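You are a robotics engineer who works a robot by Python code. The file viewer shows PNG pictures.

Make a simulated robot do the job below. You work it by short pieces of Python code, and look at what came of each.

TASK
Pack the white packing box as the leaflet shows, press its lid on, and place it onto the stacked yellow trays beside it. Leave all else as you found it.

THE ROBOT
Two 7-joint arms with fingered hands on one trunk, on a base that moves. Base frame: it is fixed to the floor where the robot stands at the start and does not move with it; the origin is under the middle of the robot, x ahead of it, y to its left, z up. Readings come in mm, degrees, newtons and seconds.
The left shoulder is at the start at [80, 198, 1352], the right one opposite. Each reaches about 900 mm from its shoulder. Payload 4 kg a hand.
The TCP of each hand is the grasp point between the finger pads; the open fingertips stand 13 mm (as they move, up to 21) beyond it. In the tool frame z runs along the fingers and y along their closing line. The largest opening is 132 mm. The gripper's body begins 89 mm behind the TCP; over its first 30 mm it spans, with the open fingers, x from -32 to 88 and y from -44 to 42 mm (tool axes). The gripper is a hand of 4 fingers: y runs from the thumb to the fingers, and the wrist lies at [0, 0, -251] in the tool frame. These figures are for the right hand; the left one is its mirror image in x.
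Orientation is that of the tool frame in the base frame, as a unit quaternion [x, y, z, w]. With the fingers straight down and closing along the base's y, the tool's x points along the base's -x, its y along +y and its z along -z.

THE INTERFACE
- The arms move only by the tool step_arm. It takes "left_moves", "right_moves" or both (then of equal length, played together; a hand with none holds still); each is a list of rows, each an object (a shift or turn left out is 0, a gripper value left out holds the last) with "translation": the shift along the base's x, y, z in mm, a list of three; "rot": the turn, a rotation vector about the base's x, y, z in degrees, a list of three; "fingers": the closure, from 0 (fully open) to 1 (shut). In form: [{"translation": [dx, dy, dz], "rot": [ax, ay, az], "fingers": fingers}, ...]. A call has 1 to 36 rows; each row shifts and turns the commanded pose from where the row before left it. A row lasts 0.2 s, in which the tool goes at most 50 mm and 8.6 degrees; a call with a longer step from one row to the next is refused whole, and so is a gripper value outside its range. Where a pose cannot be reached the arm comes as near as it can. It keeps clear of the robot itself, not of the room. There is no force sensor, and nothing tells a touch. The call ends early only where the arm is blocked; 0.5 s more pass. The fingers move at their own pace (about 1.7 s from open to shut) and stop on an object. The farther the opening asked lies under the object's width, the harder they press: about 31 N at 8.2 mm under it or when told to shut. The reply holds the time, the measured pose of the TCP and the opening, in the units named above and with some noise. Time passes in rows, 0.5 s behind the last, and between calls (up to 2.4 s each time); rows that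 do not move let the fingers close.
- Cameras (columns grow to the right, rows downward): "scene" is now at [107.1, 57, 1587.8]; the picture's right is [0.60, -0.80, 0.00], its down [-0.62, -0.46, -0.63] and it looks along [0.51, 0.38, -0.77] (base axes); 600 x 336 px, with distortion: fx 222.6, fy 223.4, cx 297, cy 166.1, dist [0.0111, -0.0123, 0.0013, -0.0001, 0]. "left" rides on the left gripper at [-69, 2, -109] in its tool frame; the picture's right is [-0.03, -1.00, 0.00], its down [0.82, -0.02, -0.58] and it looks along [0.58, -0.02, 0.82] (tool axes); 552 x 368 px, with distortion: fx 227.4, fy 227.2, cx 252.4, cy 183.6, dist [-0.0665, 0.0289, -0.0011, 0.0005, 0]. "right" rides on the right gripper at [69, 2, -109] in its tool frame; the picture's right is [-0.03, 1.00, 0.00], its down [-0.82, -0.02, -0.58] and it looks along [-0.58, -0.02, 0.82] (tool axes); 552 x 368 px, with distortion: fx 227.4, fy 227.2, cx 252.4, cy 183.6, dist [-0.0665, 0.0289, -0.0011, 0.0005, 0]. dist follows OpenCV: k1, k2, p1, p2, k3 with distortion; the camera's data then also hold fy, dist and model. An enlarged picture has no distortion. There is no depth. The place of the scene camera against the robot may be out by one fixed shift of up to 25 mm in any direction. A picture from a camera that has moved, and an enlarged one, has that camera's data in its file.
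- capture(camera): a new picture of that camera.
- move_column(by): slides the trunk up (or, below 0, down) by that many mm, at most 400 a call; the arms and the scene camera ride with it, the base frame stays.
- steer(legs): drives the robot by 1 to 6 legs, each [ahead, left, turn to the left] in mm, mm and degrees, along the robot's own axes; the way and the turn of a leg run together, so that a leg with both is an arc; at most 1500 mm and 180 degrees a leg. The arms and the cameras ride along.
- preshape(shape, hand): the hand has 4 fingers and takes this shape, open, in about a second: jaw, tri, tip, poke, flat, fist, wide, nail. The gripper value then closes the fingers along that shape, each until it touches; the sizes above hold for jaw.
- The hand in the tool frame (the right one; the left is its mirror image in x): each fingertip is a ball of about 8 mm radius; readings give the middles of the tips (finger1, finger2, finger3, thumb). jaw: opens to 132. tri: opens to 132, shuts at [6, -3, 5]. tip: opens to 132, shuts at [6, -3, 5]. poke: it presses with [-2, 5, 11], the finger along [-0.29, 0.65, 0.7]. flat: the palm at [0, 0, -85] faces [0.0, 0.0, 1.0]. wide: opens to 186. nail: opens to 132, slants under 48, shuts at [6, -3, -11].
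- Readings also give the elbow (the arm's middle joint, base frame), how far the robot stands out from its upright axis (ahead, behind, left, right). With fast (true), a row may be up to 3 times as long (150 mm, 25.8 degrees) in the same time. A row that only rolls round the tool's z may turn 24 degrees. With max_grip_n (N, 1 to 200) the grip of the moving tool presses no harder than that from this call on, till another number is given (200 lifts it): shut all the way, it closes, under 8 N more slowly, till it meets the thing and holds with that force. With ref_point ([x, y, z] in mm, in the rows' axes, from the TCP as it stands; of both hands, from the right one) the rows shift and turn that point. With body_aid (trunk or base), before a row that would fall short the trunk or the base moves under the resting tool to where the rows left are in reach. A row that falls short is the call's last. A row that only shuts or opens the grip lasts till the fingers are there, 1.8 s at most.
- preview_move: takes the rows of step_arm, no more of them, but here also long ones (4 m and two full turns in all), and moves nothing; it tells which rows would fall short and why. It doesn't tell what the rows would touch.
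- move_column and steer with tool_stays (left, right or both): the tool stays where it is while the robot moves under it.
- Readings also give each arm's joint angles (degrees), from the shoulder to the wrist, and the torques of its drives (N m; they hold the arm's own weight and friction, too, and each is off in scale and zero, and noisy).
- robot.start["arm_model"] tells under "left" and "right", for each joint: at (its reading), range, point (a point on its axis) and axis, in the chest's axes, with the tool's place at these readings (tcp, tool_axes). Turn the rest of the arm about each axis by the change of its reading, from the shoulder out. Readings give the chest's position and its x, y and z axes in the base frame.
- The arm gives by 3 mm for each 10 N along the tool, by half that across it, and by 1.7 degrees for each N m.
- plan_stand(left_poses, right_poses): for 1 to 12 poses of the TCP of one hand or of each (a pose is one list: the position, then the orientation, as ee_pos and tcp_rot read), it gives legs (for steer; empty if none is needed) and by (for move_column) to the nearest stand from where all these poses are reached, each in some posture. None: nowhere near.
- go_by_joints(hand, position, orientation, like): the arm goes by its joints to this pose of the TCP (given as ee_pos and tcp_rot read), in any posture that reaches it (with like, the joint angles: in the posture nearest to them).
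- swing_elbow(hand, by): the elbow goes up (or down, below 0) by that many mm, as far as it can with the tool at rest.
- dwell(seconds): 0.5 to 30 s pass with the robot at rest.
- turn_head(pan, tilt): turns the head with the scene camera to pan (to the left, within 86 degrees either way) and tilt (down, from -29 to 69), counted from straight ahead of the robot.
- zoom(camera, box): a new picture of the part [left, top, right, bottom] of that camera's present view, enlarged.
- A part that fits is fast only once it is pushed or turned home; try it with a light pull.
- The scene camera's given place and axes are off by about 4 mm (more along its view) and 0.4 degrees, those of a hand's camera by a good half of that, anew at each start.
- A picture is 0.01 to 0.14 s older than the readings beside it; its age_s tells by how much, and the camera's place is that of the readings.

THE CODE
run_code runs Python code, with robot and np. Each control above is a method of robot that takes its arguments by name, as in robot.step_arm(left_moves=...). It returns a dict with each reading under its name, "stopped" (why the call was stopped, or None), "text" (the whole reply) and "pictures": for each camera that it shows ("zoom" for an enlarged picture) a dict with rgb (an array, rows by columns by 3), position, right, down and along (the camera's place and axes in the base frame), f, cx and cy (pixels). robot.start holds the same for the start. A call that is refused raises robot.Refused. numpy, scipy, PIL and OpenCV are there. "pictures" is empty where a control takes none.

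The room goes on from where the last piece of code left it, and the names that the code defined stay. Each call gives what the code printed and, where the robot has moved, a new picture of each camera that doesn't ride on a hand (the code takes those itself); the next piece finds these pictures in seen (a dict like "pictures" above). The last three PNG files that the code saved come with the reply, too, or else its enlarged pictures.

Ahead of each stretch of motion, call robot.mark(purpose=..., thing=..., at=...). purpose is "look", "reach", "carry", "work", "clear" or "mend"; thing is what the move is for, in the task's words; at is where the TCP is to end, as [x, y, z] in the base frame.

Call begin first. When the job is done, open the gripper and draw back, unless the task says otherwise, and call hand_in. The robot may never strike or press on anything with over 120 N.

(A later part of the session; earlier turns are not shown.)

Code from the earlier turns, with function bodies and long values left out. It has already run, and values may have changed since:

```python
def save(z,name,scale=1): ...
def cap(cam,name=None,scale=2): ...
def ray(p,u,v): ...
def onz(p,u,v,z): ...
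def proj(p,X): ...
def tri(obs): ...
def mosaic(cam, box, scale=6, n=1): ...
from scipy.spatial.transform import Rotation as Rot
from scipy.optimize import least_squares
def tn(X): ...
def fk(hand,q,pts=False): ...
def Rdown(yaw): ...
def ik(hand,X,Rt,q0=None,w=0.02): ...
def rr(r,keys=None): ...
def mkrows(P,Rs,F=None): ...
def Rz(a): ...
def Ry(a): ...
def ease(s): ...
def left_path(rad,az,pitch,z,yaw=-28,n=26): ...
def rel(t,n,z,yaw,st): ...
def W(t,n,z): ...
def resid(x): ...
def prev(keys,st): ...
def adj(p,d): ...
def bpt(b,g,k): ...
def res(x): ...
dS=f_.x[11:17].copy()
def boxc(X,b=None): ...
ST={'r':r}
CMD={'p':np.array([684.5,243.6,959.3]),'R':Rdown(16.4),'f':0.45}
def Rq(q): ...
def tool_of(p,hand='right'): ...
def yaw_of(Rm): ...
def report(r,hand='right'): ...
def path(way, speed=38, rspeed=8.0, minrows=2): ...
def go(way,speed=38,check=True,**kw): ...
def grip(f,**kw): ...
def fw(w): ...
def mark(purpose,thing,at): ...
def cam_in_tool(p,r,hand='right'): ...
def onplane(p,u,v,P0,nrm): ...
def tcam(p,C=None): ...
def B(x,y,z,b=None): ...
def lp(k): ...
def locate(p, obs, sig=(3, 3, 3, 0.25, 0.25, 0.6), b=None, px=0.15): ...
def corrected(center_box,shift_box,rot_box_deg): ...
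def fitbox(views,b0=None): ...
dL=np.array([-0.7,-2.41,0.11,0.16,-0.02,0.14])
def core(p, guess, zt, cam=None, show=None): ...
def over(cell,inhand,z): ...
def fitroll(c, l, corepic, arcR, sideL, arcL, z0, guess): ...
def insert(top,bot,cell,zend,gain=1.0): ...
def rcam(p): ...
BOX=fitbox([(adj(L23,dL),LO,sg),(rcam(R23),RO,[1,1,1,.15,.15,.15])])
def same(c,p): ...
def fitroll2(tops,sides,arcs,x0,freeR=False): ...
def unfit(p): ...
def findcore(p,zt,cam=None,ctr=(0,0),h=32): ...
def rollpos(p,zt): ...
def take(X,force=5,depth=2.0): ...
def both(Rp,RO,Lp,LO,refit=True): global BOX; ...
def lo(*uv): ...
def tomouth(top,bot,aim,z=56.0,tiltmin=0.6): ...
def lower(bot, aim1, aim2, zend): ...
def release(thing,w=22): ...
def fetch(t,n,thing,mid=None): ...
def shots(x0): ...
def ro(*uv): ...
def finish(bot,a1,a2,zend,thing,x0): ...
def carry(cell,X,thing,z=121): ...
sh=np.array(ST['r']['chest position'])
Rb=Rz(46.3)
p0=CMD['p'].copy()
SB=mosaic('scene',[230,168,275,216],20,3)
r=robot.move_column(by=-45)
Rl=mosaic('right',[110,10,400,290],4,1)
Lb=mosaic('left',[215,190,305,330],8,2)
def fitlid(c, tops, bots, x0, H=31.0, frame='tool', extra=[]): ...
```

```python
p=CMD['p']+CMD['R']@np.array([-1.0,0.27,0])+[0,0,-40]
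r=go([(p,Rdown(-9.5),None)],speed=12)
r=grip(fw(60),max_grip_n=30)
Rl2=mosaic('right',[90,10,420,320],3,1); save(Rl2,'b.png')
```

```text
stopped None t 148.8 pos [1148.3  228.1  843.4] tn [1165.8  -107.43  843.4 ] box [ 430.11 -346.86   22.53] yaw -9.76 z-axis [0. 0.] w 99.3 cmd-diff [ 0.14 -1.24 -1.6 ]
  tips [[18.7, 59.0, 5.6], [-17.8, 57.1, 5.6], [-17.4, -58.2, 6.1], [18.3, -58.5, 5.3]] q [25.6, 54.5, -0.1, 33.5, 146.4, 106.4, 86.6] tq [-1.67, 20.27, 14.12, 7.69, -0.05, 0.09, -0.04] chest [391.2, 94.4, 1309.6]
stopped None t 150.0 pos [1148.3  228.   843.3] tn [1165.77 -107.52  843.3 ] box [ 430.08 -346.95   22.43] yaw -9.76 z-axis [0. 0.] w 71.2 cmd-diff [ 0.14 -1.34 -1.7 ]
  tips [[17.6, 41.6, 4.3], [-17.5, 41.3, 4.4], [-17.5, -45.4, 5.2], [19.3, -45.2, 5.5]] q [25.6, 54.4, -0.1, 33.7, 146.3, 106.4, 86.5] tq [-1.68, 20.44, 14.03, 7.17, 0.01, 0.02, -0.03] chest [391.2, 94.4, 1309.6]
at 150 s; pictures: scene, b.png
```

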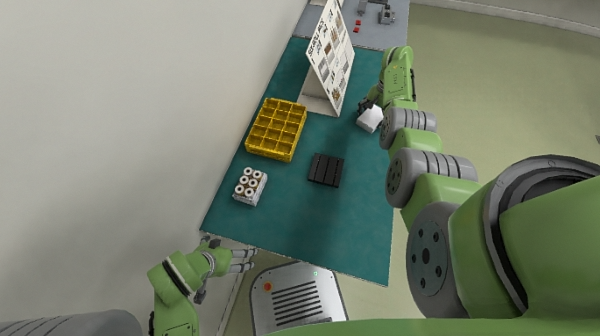

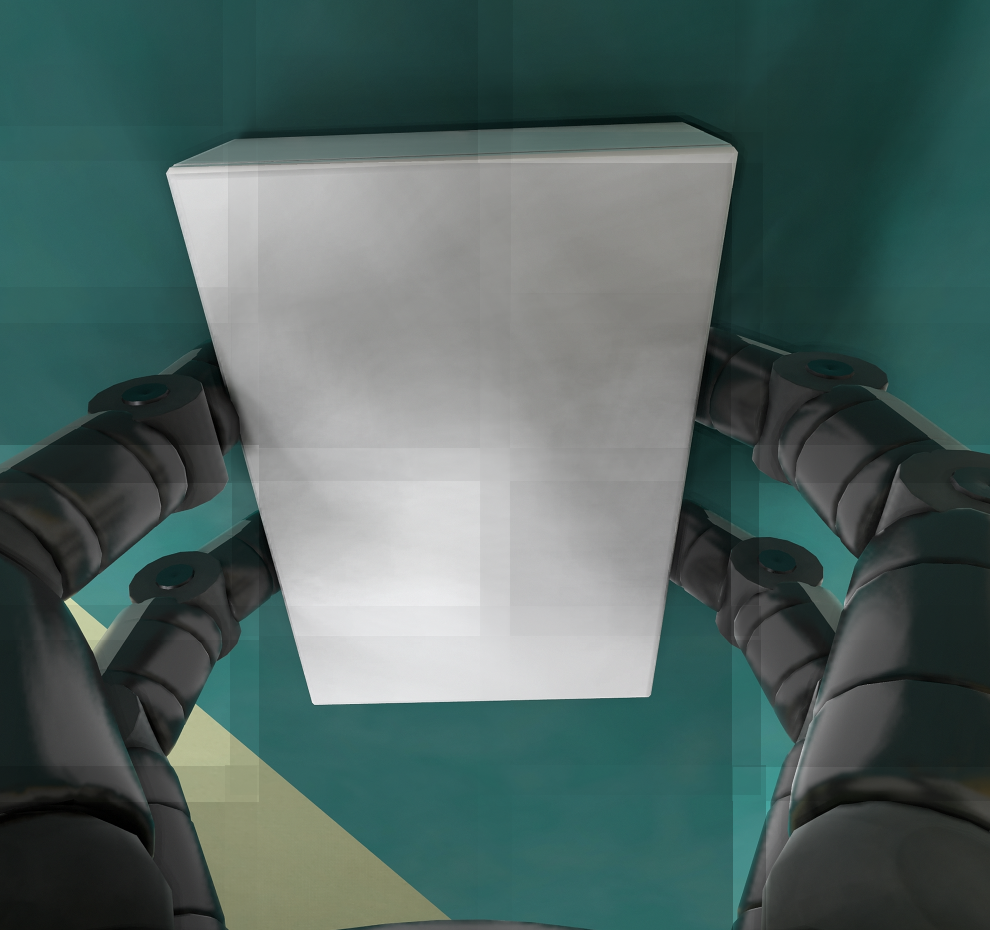

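```python
xl=fitlid(tcam(Rl2),[(1,-1,166,173),(1,1,738,151),(-1,1,651,697),(-1,-1,314,705)],[(1,-1,233,139),(1,1,684,122)],[0,0,-7],H=31.7)
Rm=Rdown(BOX[3]+xl[5]); zb=xl[2]+xl[6]
tgt=B(0.8,0,66+zb+2.8)-Rm@np.array([xl[0],xl[1],0])
mark('carry','lid',tgt+[0,0,-33])
p0=CMD['p'].copy()
r=go([(p0+W(-6,0,35),None,None),(W(1040,-55,928),Rdown(-2),None),(W(800,205,932),Rm,None),(tgt,Rm,None)],speed=32)
Rp=mosaic('right',[110,10,400,260],4,1); save(Rp,'b.png')
Lp=mosaic('left',[215,220,305,335],9,2); save(Lp,'c.png')
Sp=mosaic('scene',[222,160,277,215],18,3); save(Sp,'a.png')
```

```text
lid [ -0.68  -1.78  -7.45   0.15   0.81  -0.46  31.23 108.96] resid px 1.4164252248635307
stopped None t 155.6 pos [643.7 456.8 912.4] tn [746.93 255.17 912.4 ] box [-0.72  1.45 91.53] yaw 13.89 z-axis [-0.24  0.09] w 70.8 cmd-diff [-0.74 -0.54 -1.05]
  tips [[17.6, 41.6, 4.3], [-17.5, 41.3, 4.4], [-17.5, -45.4, 5.2], [19.3, -45.2, 5.5]] q [-36.2, -4.7, 61.9, 55.0, 121.2, 146.7, 99.8] tq [-1.72, 12.41, 13.94, 7.06, 0.12, -0.01, 0.02] chest [390.0, 95.3, 1310.9]
at 156 s; pictures: scene, b.png, c.png, a.png
```

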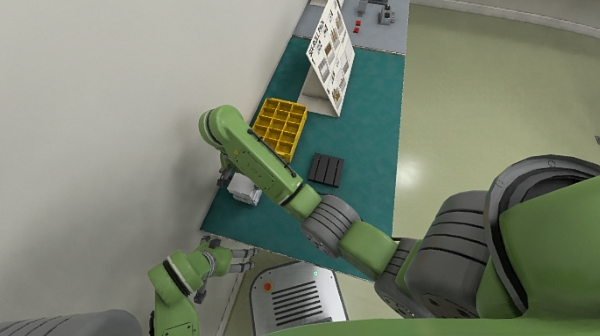

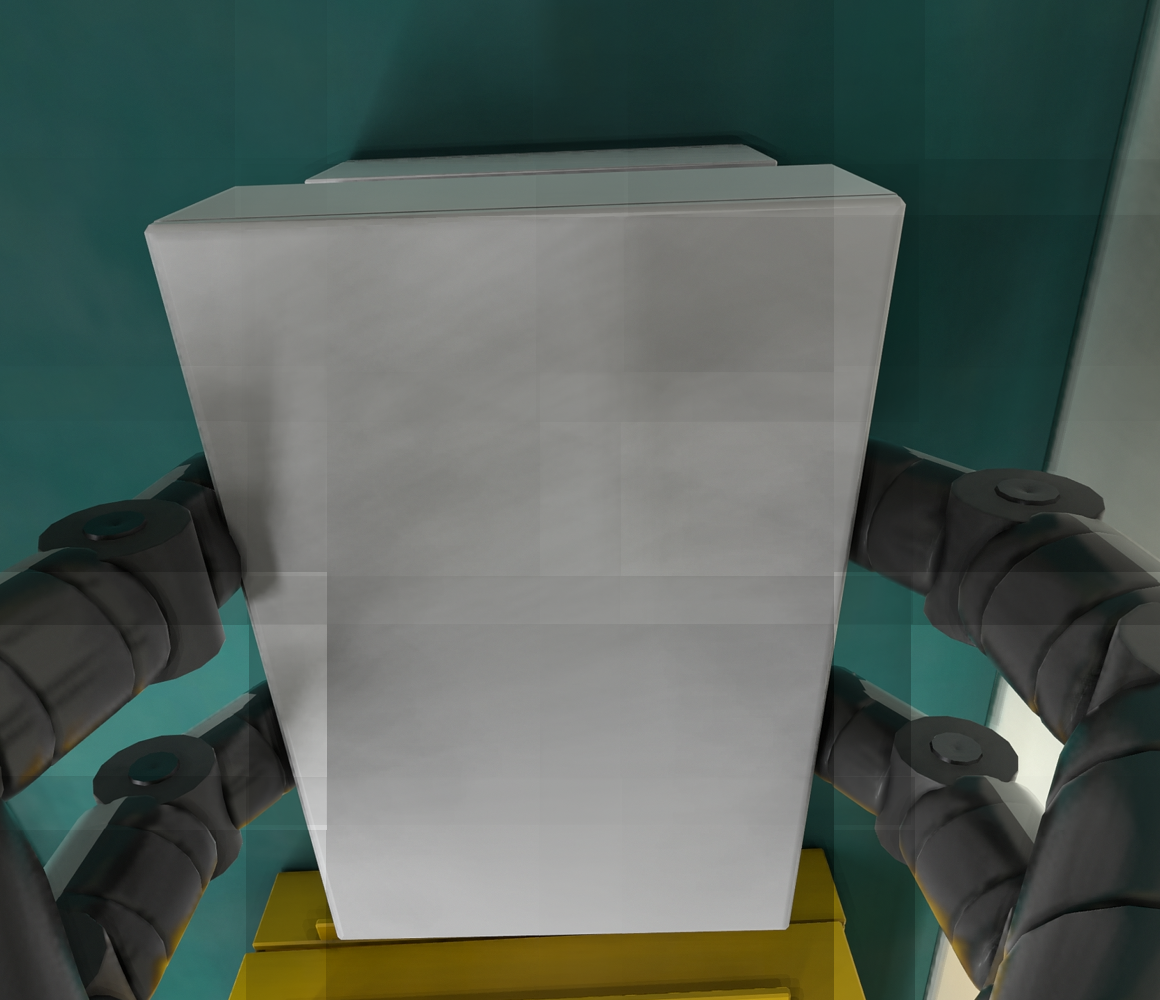

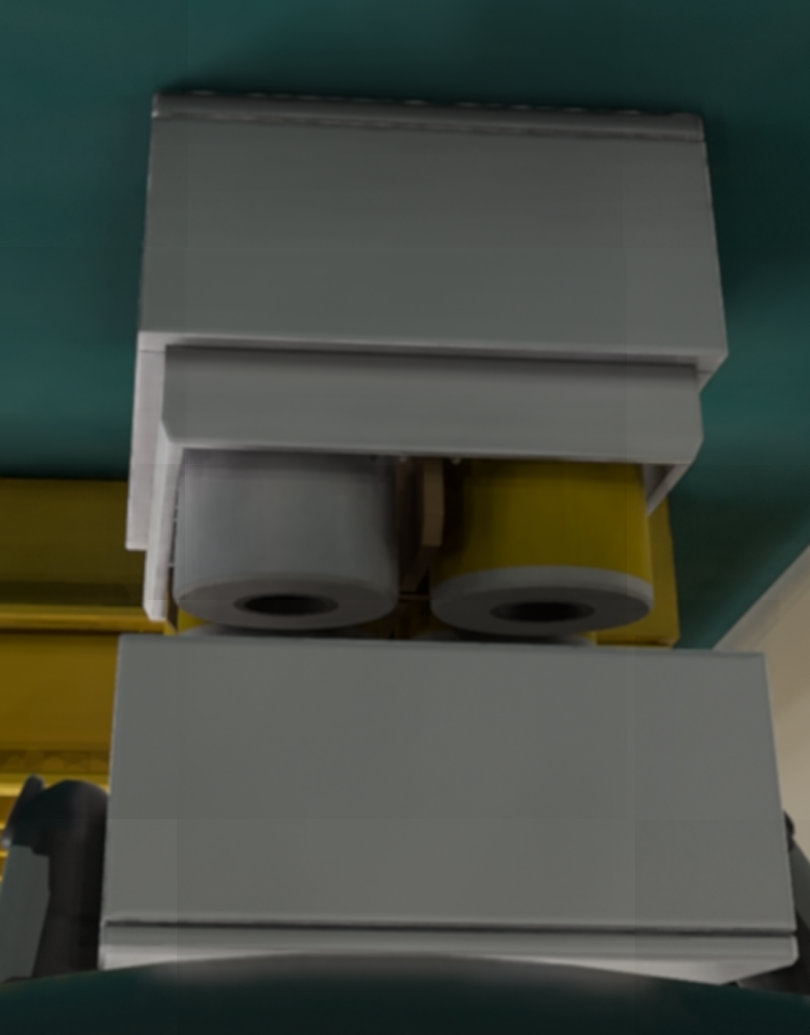

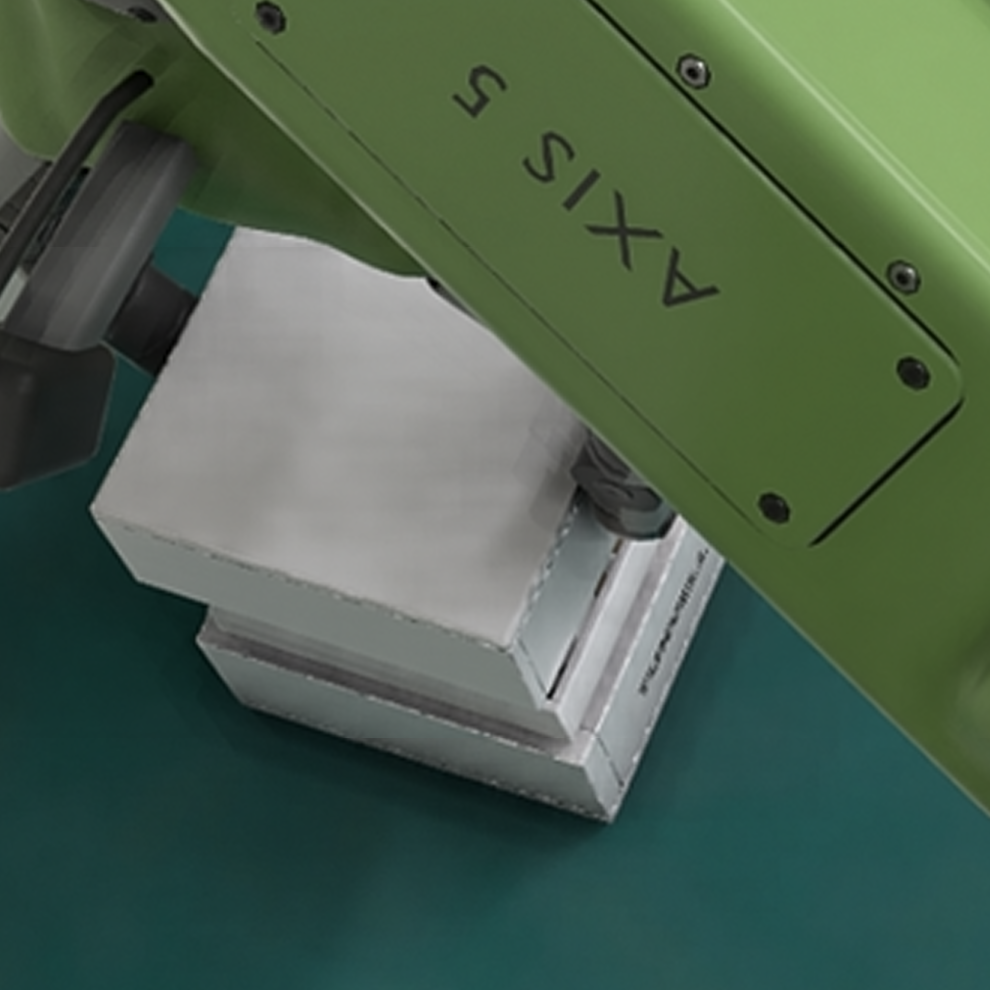

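```python
def inbox(p):
    Rm=Rz(-BOX[3]); return dict(p,position=Rm@(p['position']-BOX[:3]),right=Rm@p['right'],down=Rm@p['down'],along=Rm@p['along'])
def lidfit(views,z0):
    def pt(x,sx,sy,top): return x[:3]+Rot.from_rotvec(np.radians(x[3:6])).as_matrix()@np.array([sx*x[7]/2,sy*x[8]/2,(x[6]-0.5) if top else 0])
    def res(x):
        out=[(x[6]-31.5)/1,(x[7]-108.5)/0.3,(x[8]-75.9)/0.3]
        for i,(p,bo,li,sg_) in enumerate(views):
            d=x[9+6*i:15+6*i]; q=adj(inbox(p),d)
            for k,u,v in bo: X=lp(k); out+=list((proj(q,X)[0]-(u,v))/p['f']*np.linalg.norm(X-q['position'])/0.2)
            for sx,sy,tp,u,v in li: X=pt(x,sx,sy,tp); out+=list((proj(q,X)[0]-(u,v))/p['f']*np.linalg.norm(X-q['position'])/0.2)
            out+=list(d/np.array(sg_))
        return out
    f=least_squares(res,np.r_[0,0,z0,0,0,0,31.5,108.5,75.9,np.zeros(6*len(views))])
    print('lid bottom centre',f.x[:3],'rot',f.x[3:6],'H L W',f.x[6:9],'resid',np.abs(f.fun).max()); print(f.x[9:].reshape(-1,6)); return f.x[:9]
SR=[1.5,1.5,1.5,.2,.2,.2]
LB=[(('bo',-1,-1),155,94),(('bo',-1,1),701,116),(('sh',-1,-1),138,331),(('sh',-1,1),728,354),(('sh',1,-1),126,549),(('in',-1,-1),185,449),(('in',-1,1),672,465)]
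RLID=[(-1,-1,1,145,232),(-1,1,1,906,205),(1,1,1,789,929),(1,-1,1,338,939),(-1,-1,0,236,187),(-1,1,0,833,164)]
xb=lidfit([(rcam(Rp),[(('sh',-1,-1),305,181),(('sh',-1,1),777,161),(('bo',-1,-1),349,161),(('bo',-1,1),742,144)],RLID,SR),
 (adj(Lp,dL),LB,[(-1,-1,0,120,634),(-1,1,0,766,654),(-1,-1,1,99,952),(-1,1,1,798,960)],[2,2,2,.2,.2,.2]),
 (adj(Sp,dS),[(('sh',-1,1),195,639),(('sh',-1,-1),584,764),(('bo',-1,-1),612,824),(('bo',-1,1),243,703)],[(-1,1,1,91,510),(-1,-1,1,509,648),(-1,1,0,136,579),(-1,-1,0,545,712)],[3,3,3,.2,.2,.2])],66)
```

```text
lid bottom centre [-2.72 -0.4  68.64] rot [ 0.15  0.39 -0.32] H L W [ 31.44 108.65  76.08] resid 2.6339560219321343
[[-2.16  0.38  1.27  0.12 -0.21  0.11]
 [-1.13  1.18 -1.34 -0.08 -0.01  0.08]
 [ 3.3   0.76  2.06 -0.11  0.23  0.28]]
at 156 s; pictures: none, as the robot has not moved
```

```python
p,Rm=corrected(xb[:3],(-xb[0]*0.88,-xb[1]*0.8,-4),-xb[3:6])
r=go([(p,Rm,None),(p+[0,0,-(xb[2]-4-47.5)],None,None)],speed=6)
Rp=mosaic('right',[110,10,400,260],4,1); save(Rp,'b.png')
Lp=mosaic('left',[215,220,305,335],9,2); save(Lp,'c.png')
Sp=mosaic('scene',[222,160,277,215],18,3); save(Sp,'a.png')
```

```text
stopped None t 157.0 pos [645.5 457.2 891.6] tn [748.77 255.04 891.6 ] box [ 1.13  1.38 70.73] yaw 14.48 z-axis [0.2  0.26] w 70.8 cmd-diff [-0.98 -1.09 -0.72]
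  tips [[17.6, 41.6, 4.3], [-17.5, 41.3, 4.4], [-17.5, -45.4, 5.2], [19.3, -45.2, 5.5]] q [-36.2, -3.8, 57.0, 57.2, 124.2, 142.2, 102.6] tq [-1.54, 12.81, 13.8, 7.3, 0.15, -0.06, 0.05] chest [390.1, 95.4, 1310.9]
at 157 s; pictures: scene, b.png, c.png, a.png
```

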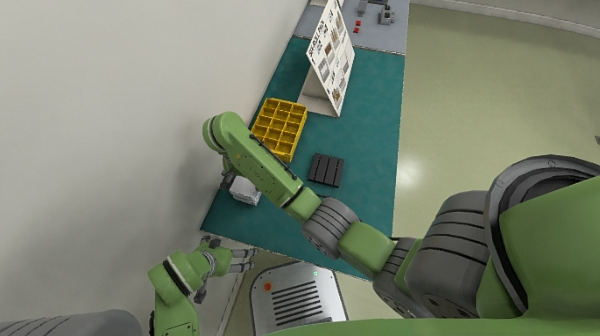

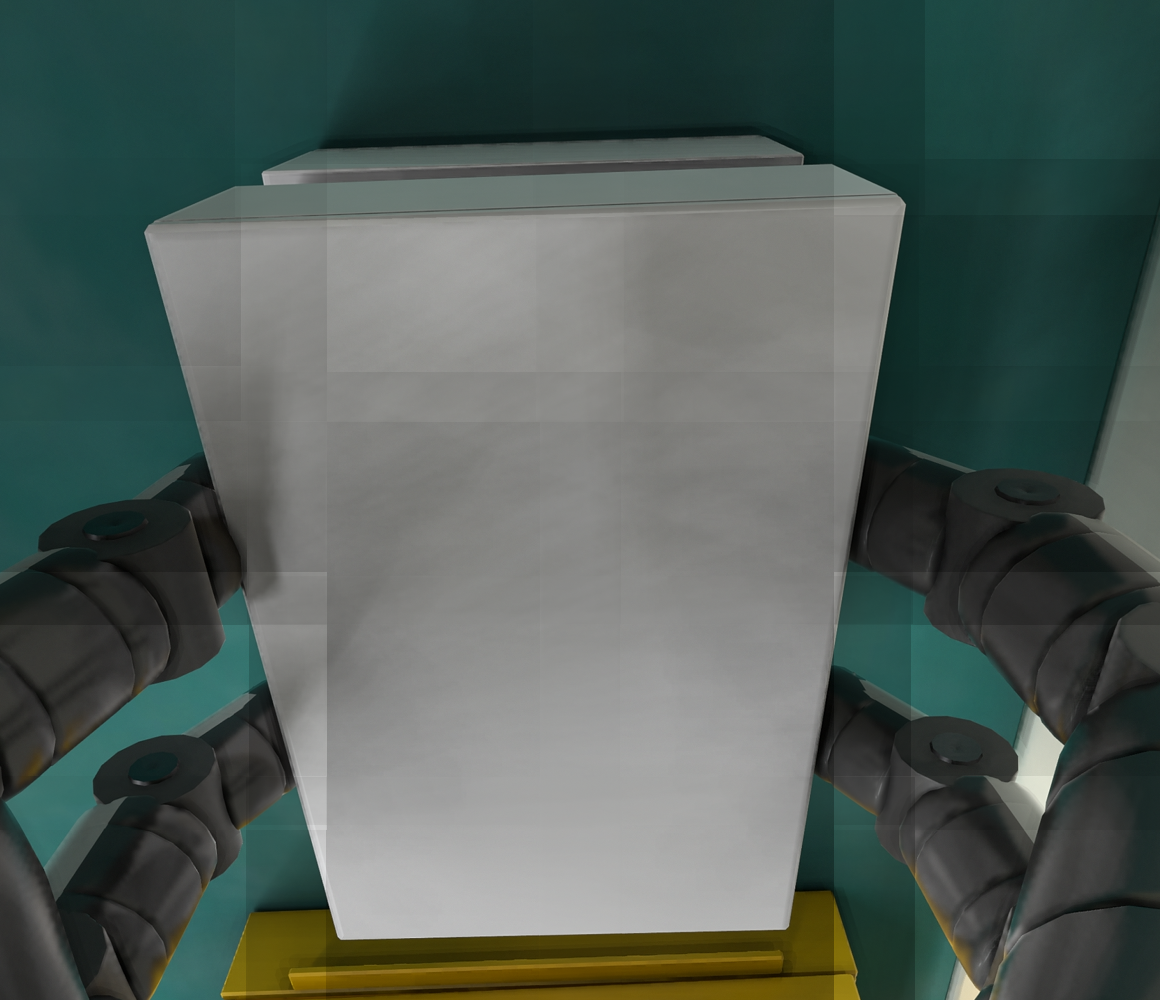

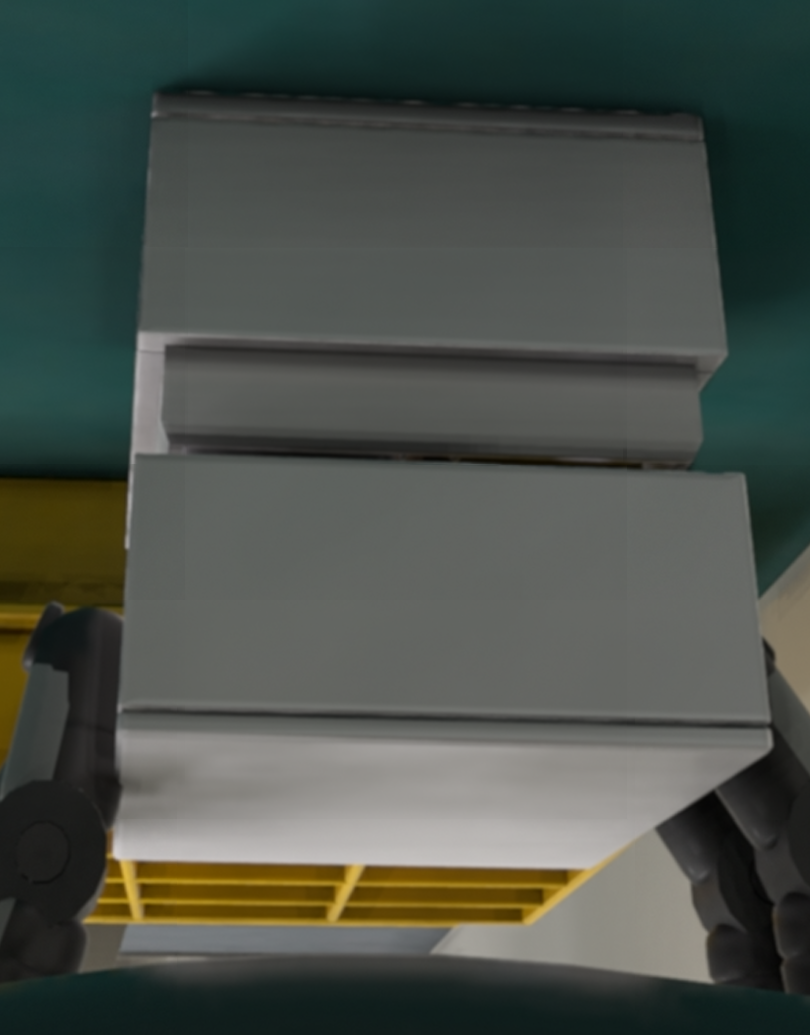

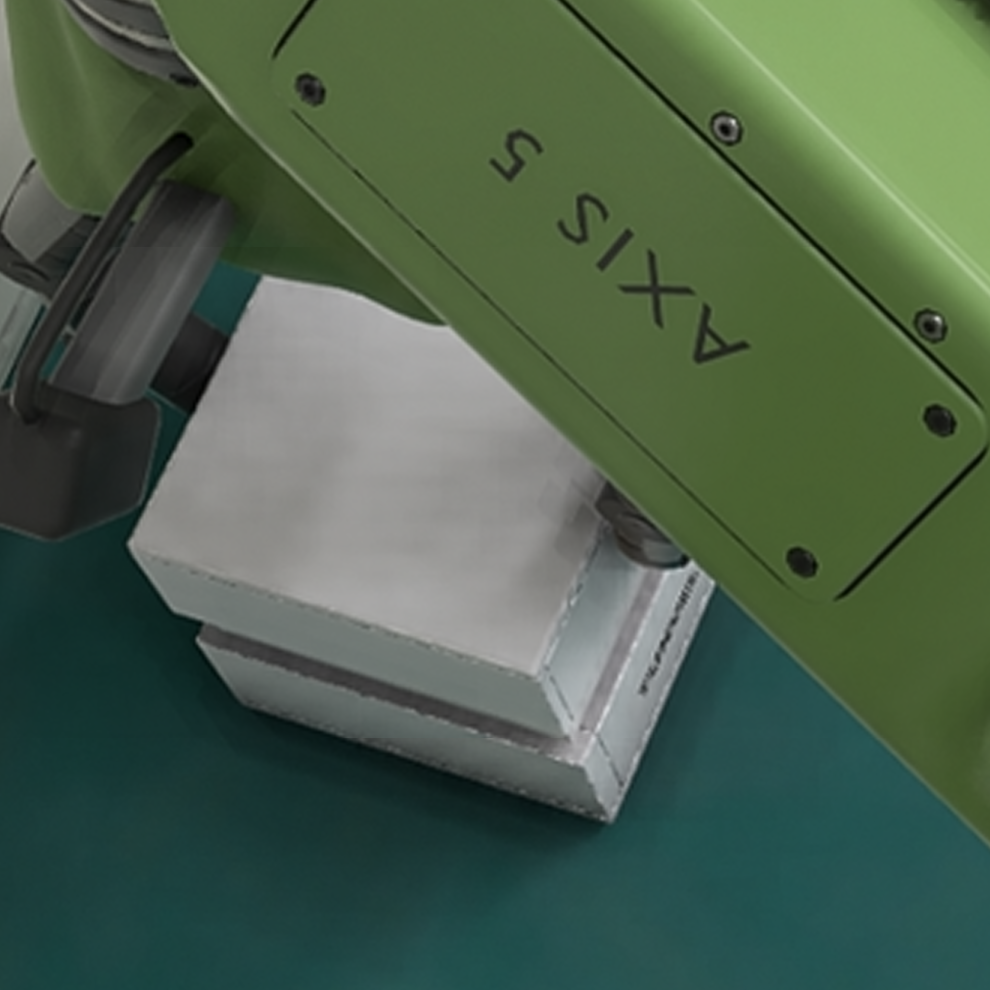

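```python
SBX=[(('sh',-1,1),195,639),(('sh',-1,-1),584,764),(('bo',-1,-1),612,824),(('bo',-1,1),243,703)]
xb=lidfit([(rcam(Rp),[(('sh',-1,-1),262,172),(('sh',-1,1),803,155),(('bo',-1,-1),321,150),(('bo',-1,1),760,136)],RLID,SR),
 (adj(Lp,dL),LB[:5],[(-1,-1,0,135,454),(-1,1,0,745,474),(-1,-1,1,116,727),(-1,1,1,773,744),(1,-1,1,112,857)],[2,2,2,.2,.2,.2]),
 (adj(Sp,dS),SBX,[(-1,1,1,128,541),(-1,-1,1,537,677),(-1,1,0,172,612),(-1,-1,0,570,739)],[3,3,3,.2,.2,.2])],47.5)
```

```text
lid bottom centre [ 0.2   0.59 47.8 ] rot [0.21 0.05 0.21] H L W [ 31.15 108.89  76.19] resid 4.548945014233887
[[-0.64 -1.11  0.86 -0.1  -0.12 -0.  ]
 [-1.12  1.23 -0.7  -0.1   0.07  0.05]
 [ 2.54 -0.41  0.7  -0.04  0.09  0.44]]
at 157 s; pictures: none, as the robot has not moved
```

```python
mark('work','lid',CMD['p']+[0,0,-15])
tq0=np.array(ST['r']['right_joint torques'])
p=CMD['p']+Rz(BOX[3])@np.array([-0.1,-0.4,-2])
r=go([(p,None,None),(p+[0,0,-15.8],None,None)],speed=3)
print('torque change',np.array(r['right_joint torques'])-tq0)
Rp=mosaic('right',[110,10,400,260],4,1); save(Rp,'b.png')
Lp=mosaic('left',[215,220,305,335],9,2); save(Lp,'c.png')
Sp=mosaic('scene',[222,160,277,215],18,3); save(Sp,'a.png')
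```

```text
stopped None t 158.7 pos [645.2 458.5 878.4] tn [748.85 256.37 878.4 ] box [ 1.16  2.71 57.53] yaw 14.36 z-axis [0.67 0.2 ] w 70.6 cmd-diff [-1.29  0.62  3.88]
  tips [[17.6, 41.6, 4.3], [-17.5, 41.3, 4.4], [-17.5, -45.4, 5.2], [19.3, -45.2, 5.5]] q [-36.3, -2.8, 53.7, 57.8, 126.0, 139.3, 104.8] tq [-2.07, 8.73, 10.17, 4.49, -0.04, -0.12, 0.02] chest [388.8, 93.7, 1311.4]
torque change [-0.53 -4.08 -3.63 -2.81 -0.19 -0.06 -0.03]
at 159 s; pictures: scene, b.png, c.png, a.png
```

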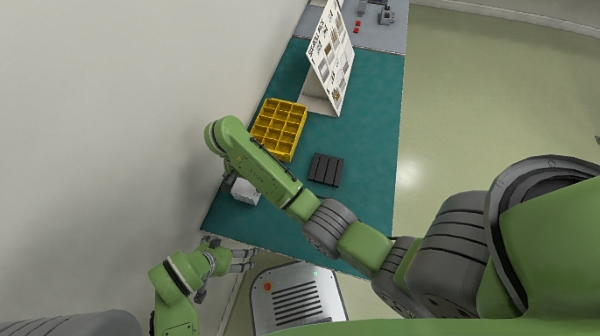

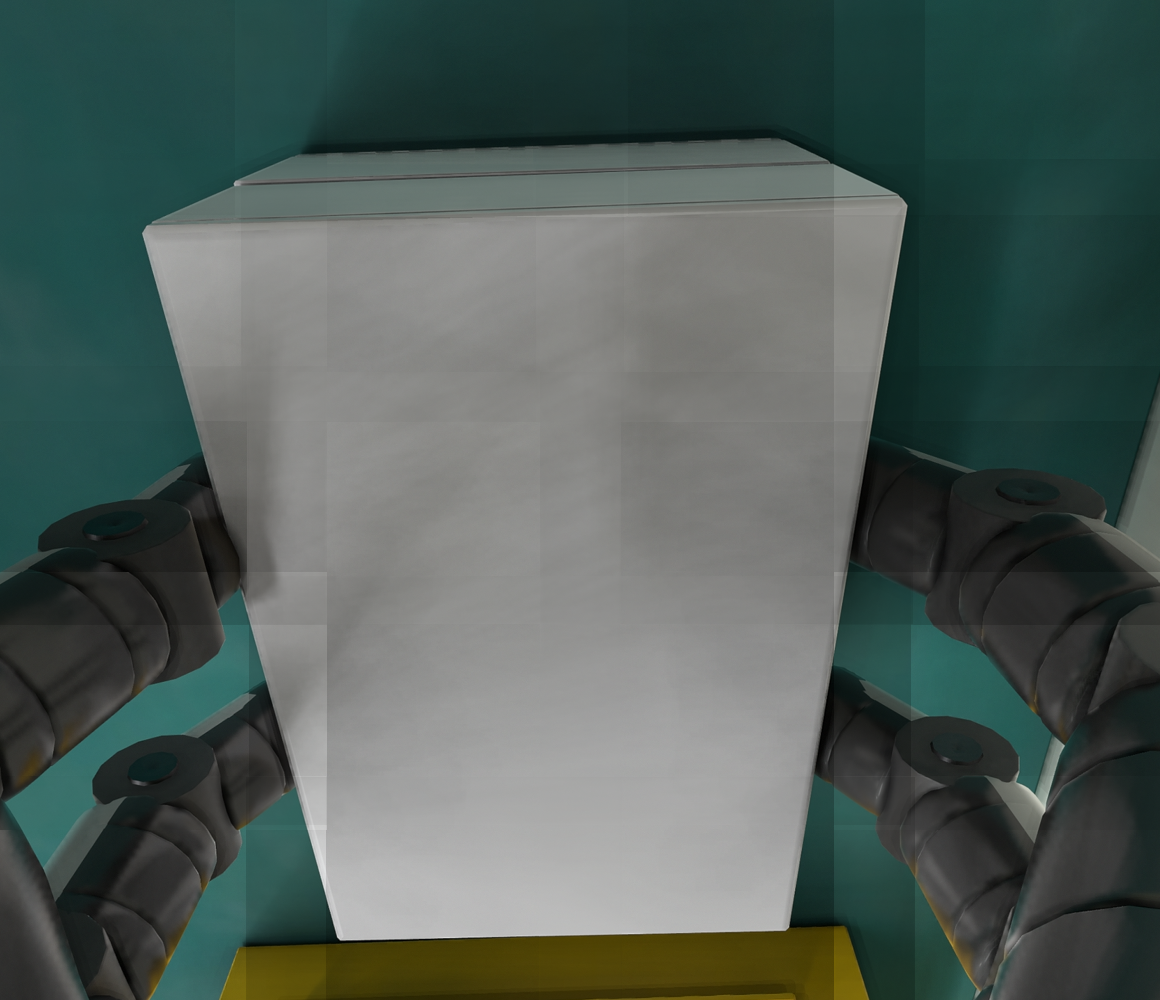

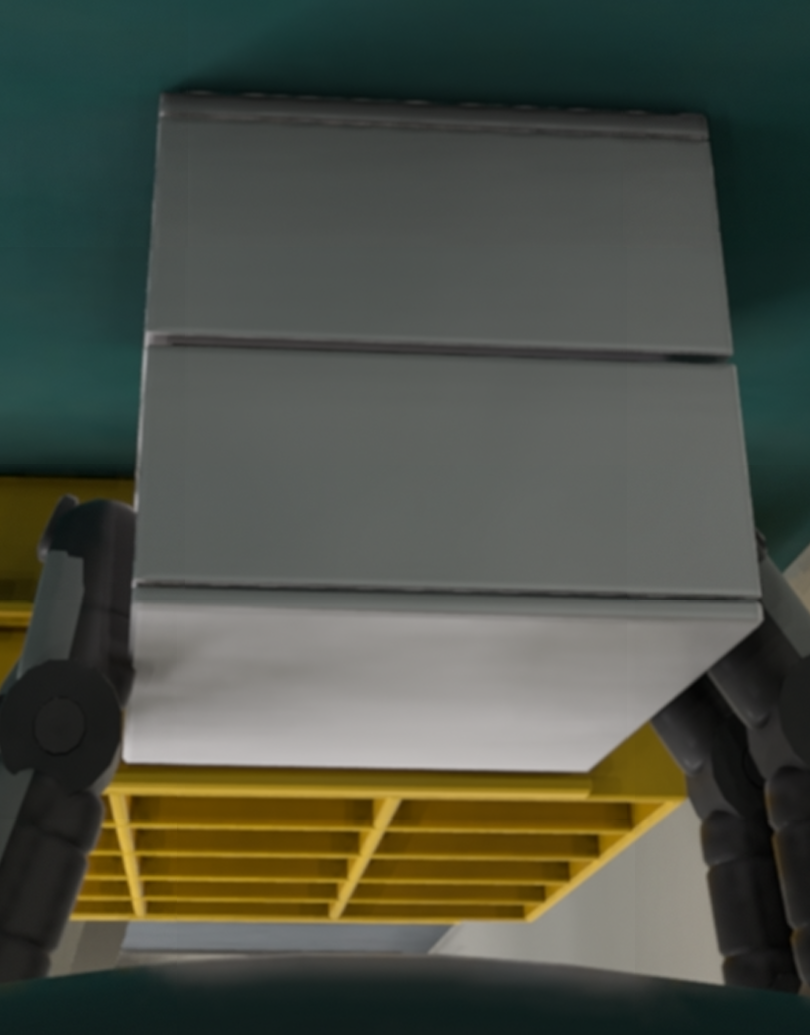

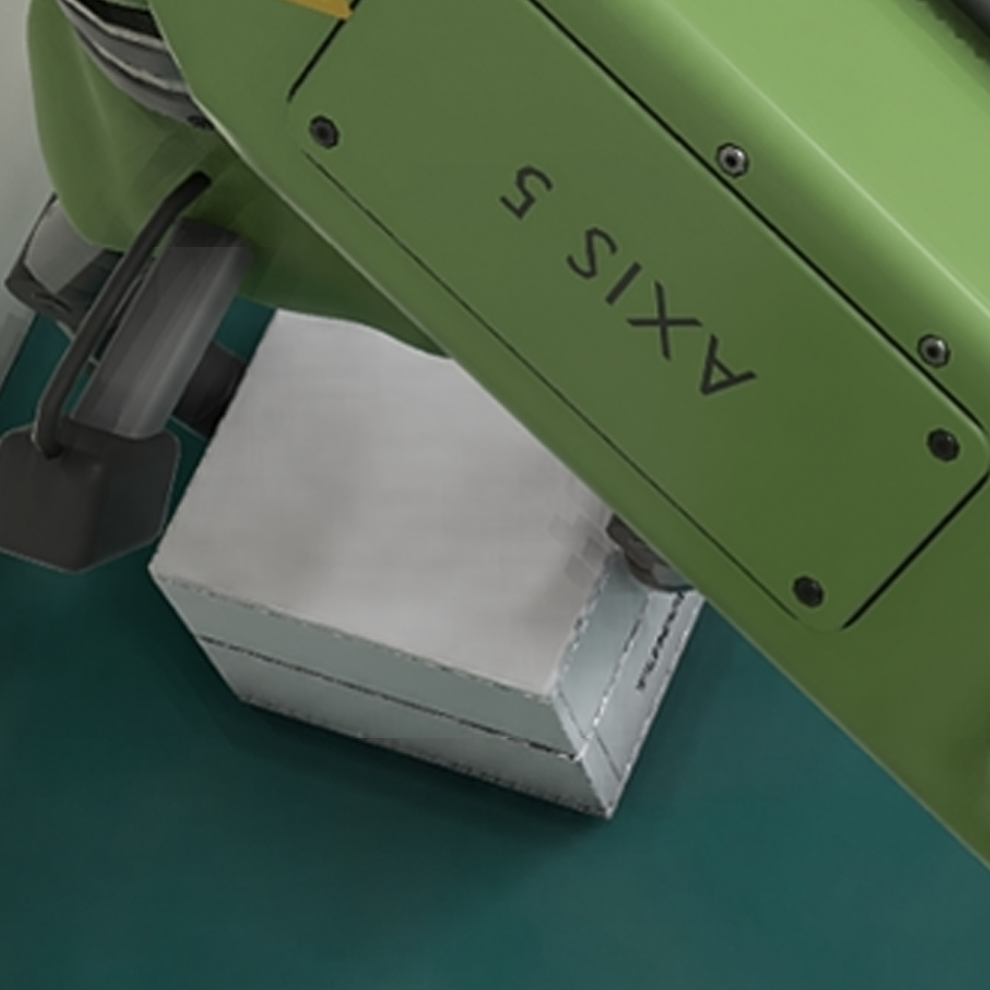

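```python
r=go([(CMD['p']+[0,0,-6],None,None)],speed=2,minrows=3)
print('torque change',np.array(r['right_joint torques'])-tq0)
Rp=mosaic('right',[110,10,400,260],4,1); save(Rp,'b.png')
Lp=mosaic('left',[215,220,305,335],9,2); save(Lp,'c.png')
```

```text
stopped None t 159.5 pos [645.  458.4 877.4] tn [748.63 256.33 877.4 ] box [ 0.94  2.67 56.53] yaw 14.36 z-axis [0.78 0.21] w 70.5 cmd-diff [-1.49  0.52  8.88]
  tips [[18.5, 39.5, 5.1], [-17.5, 41.3, 4.4], [-17.5, -45.4, 5.2], [19.3, -45.2, 5.5]] q [-36.3, -2.8, 53.2, 58.2, 126.3, 138.9, 105.2] tq [-1.53, 4.58, 6.31, 2.24, 0.2, -0.29, 0.01] chest [386.9, 92.6, 1312.3]
torque change [ 0.01 -8.23 -7.49 -5.06  0.05 -0.23 -0.04]
at 160 s; pictures: scene, b.png, c.png
```

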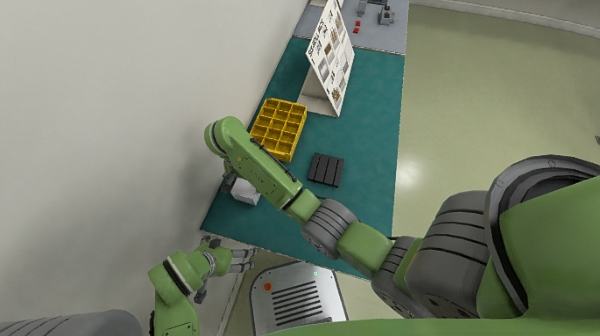

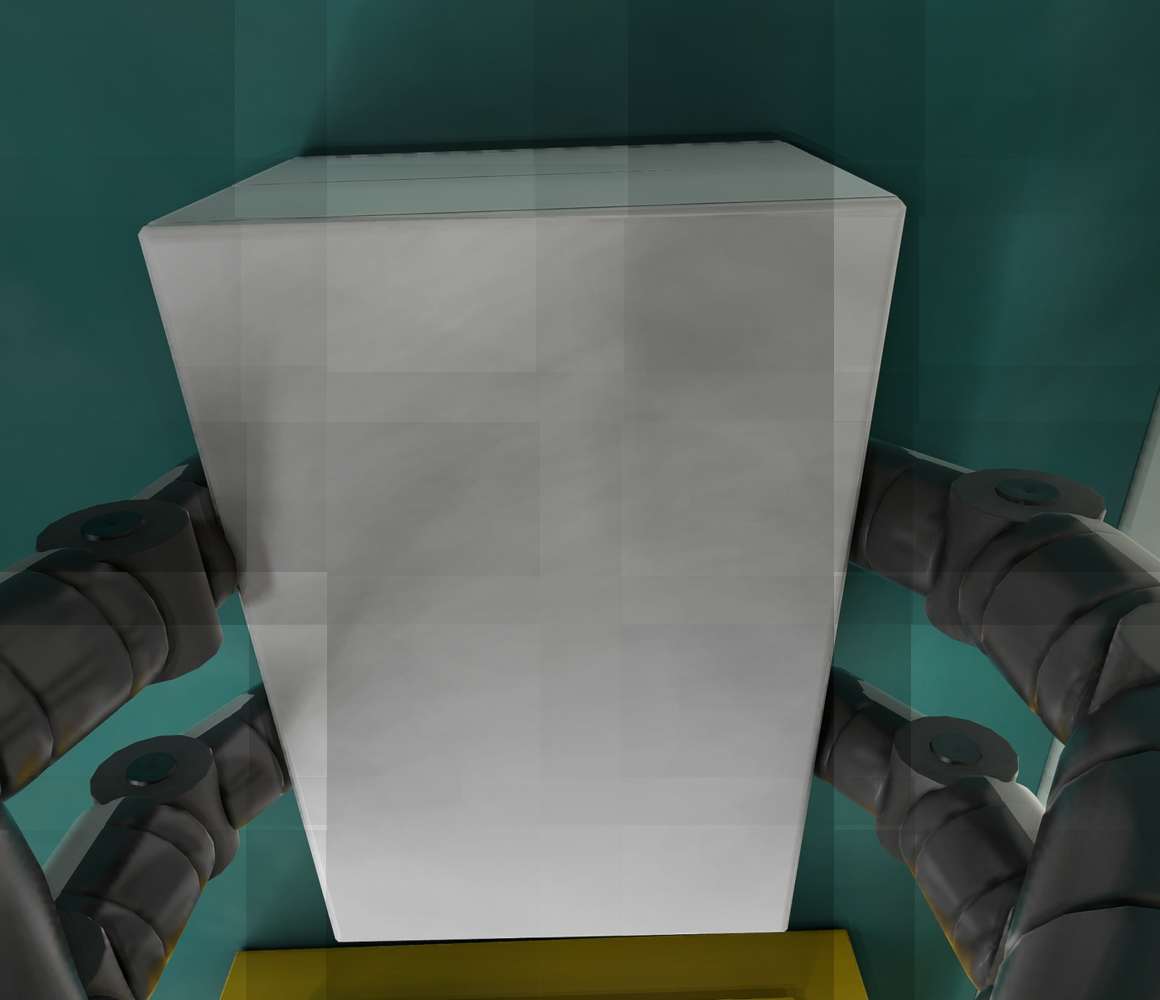

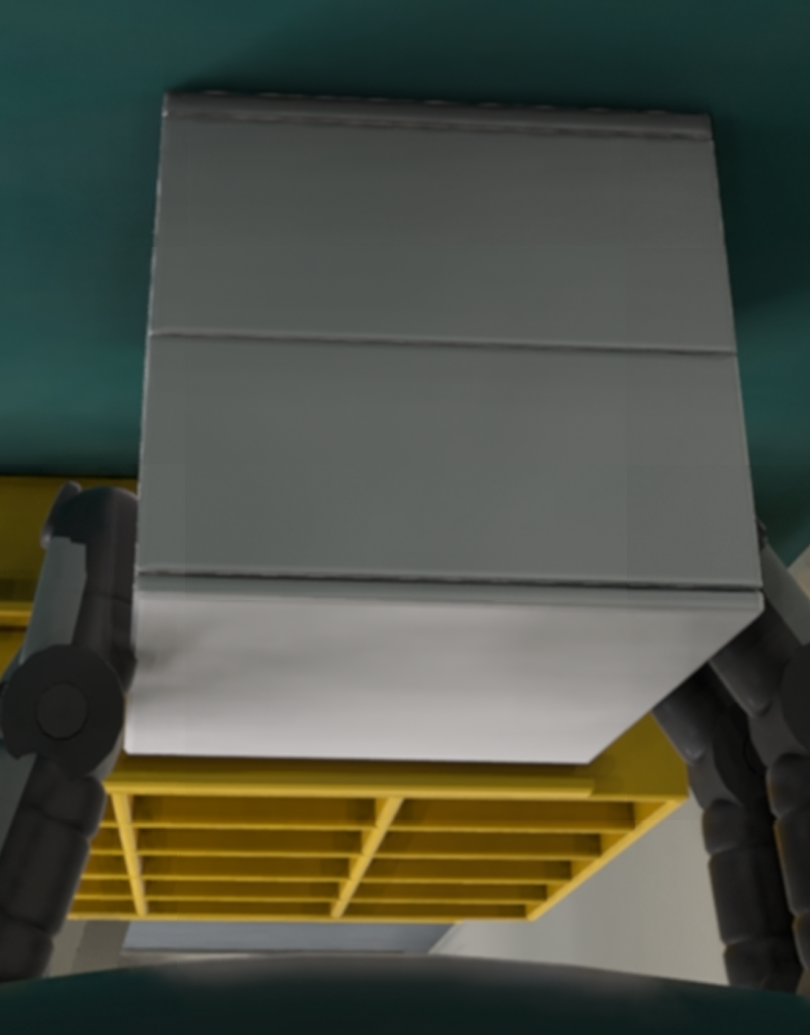

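```python
mark('work','lid',CMD['p']+[0,0,15])
r=go([(CMD['p']+[0,0,15.5],None,None)],speed=4)
print('torque change',np.array(r['right_joint torques'])-tq0)
Rp=mosaic('right',[110,10,400,260],4,1); save(Rp,'b.png')
Lp=mosaic('left',[215,220,305,335],9,2); save(Lp,'c.png')
St=mosaic('scene',[235,90,315,170],12,2); save(St,'a.png')
```

```text
stopped None t 161.0 pos [645.5 457.2 882.9] tn [748.77 255.04 882.9 ] box [ 1.13  1.38 62.03] yaw 14.36 z-axis [ 0.58 -0.04] w 70.6 cmd-diff [-0.99 -0.68 -1.12]
  tips [[18.5, 39.5, 5.1], [-17.5, 41.3, 4.4], [-17.5, -45.4, 5.2], [19.3, -45.2, 5.5]] q [-36.3, -3.2, 54.8, 57.8, 124.9, 140.8, 103.6] tq [-1.62, 13.15, 14.49, 7.78, 0.09, -0.01, 0.03] chest [390.2, 95.9, 1310.8]
torque change [-0.08  0.34  0.69  0.48 -0.06  0.05 -0.02]
at 161 s; pictures: scene, b.png, c.png, a.png
```

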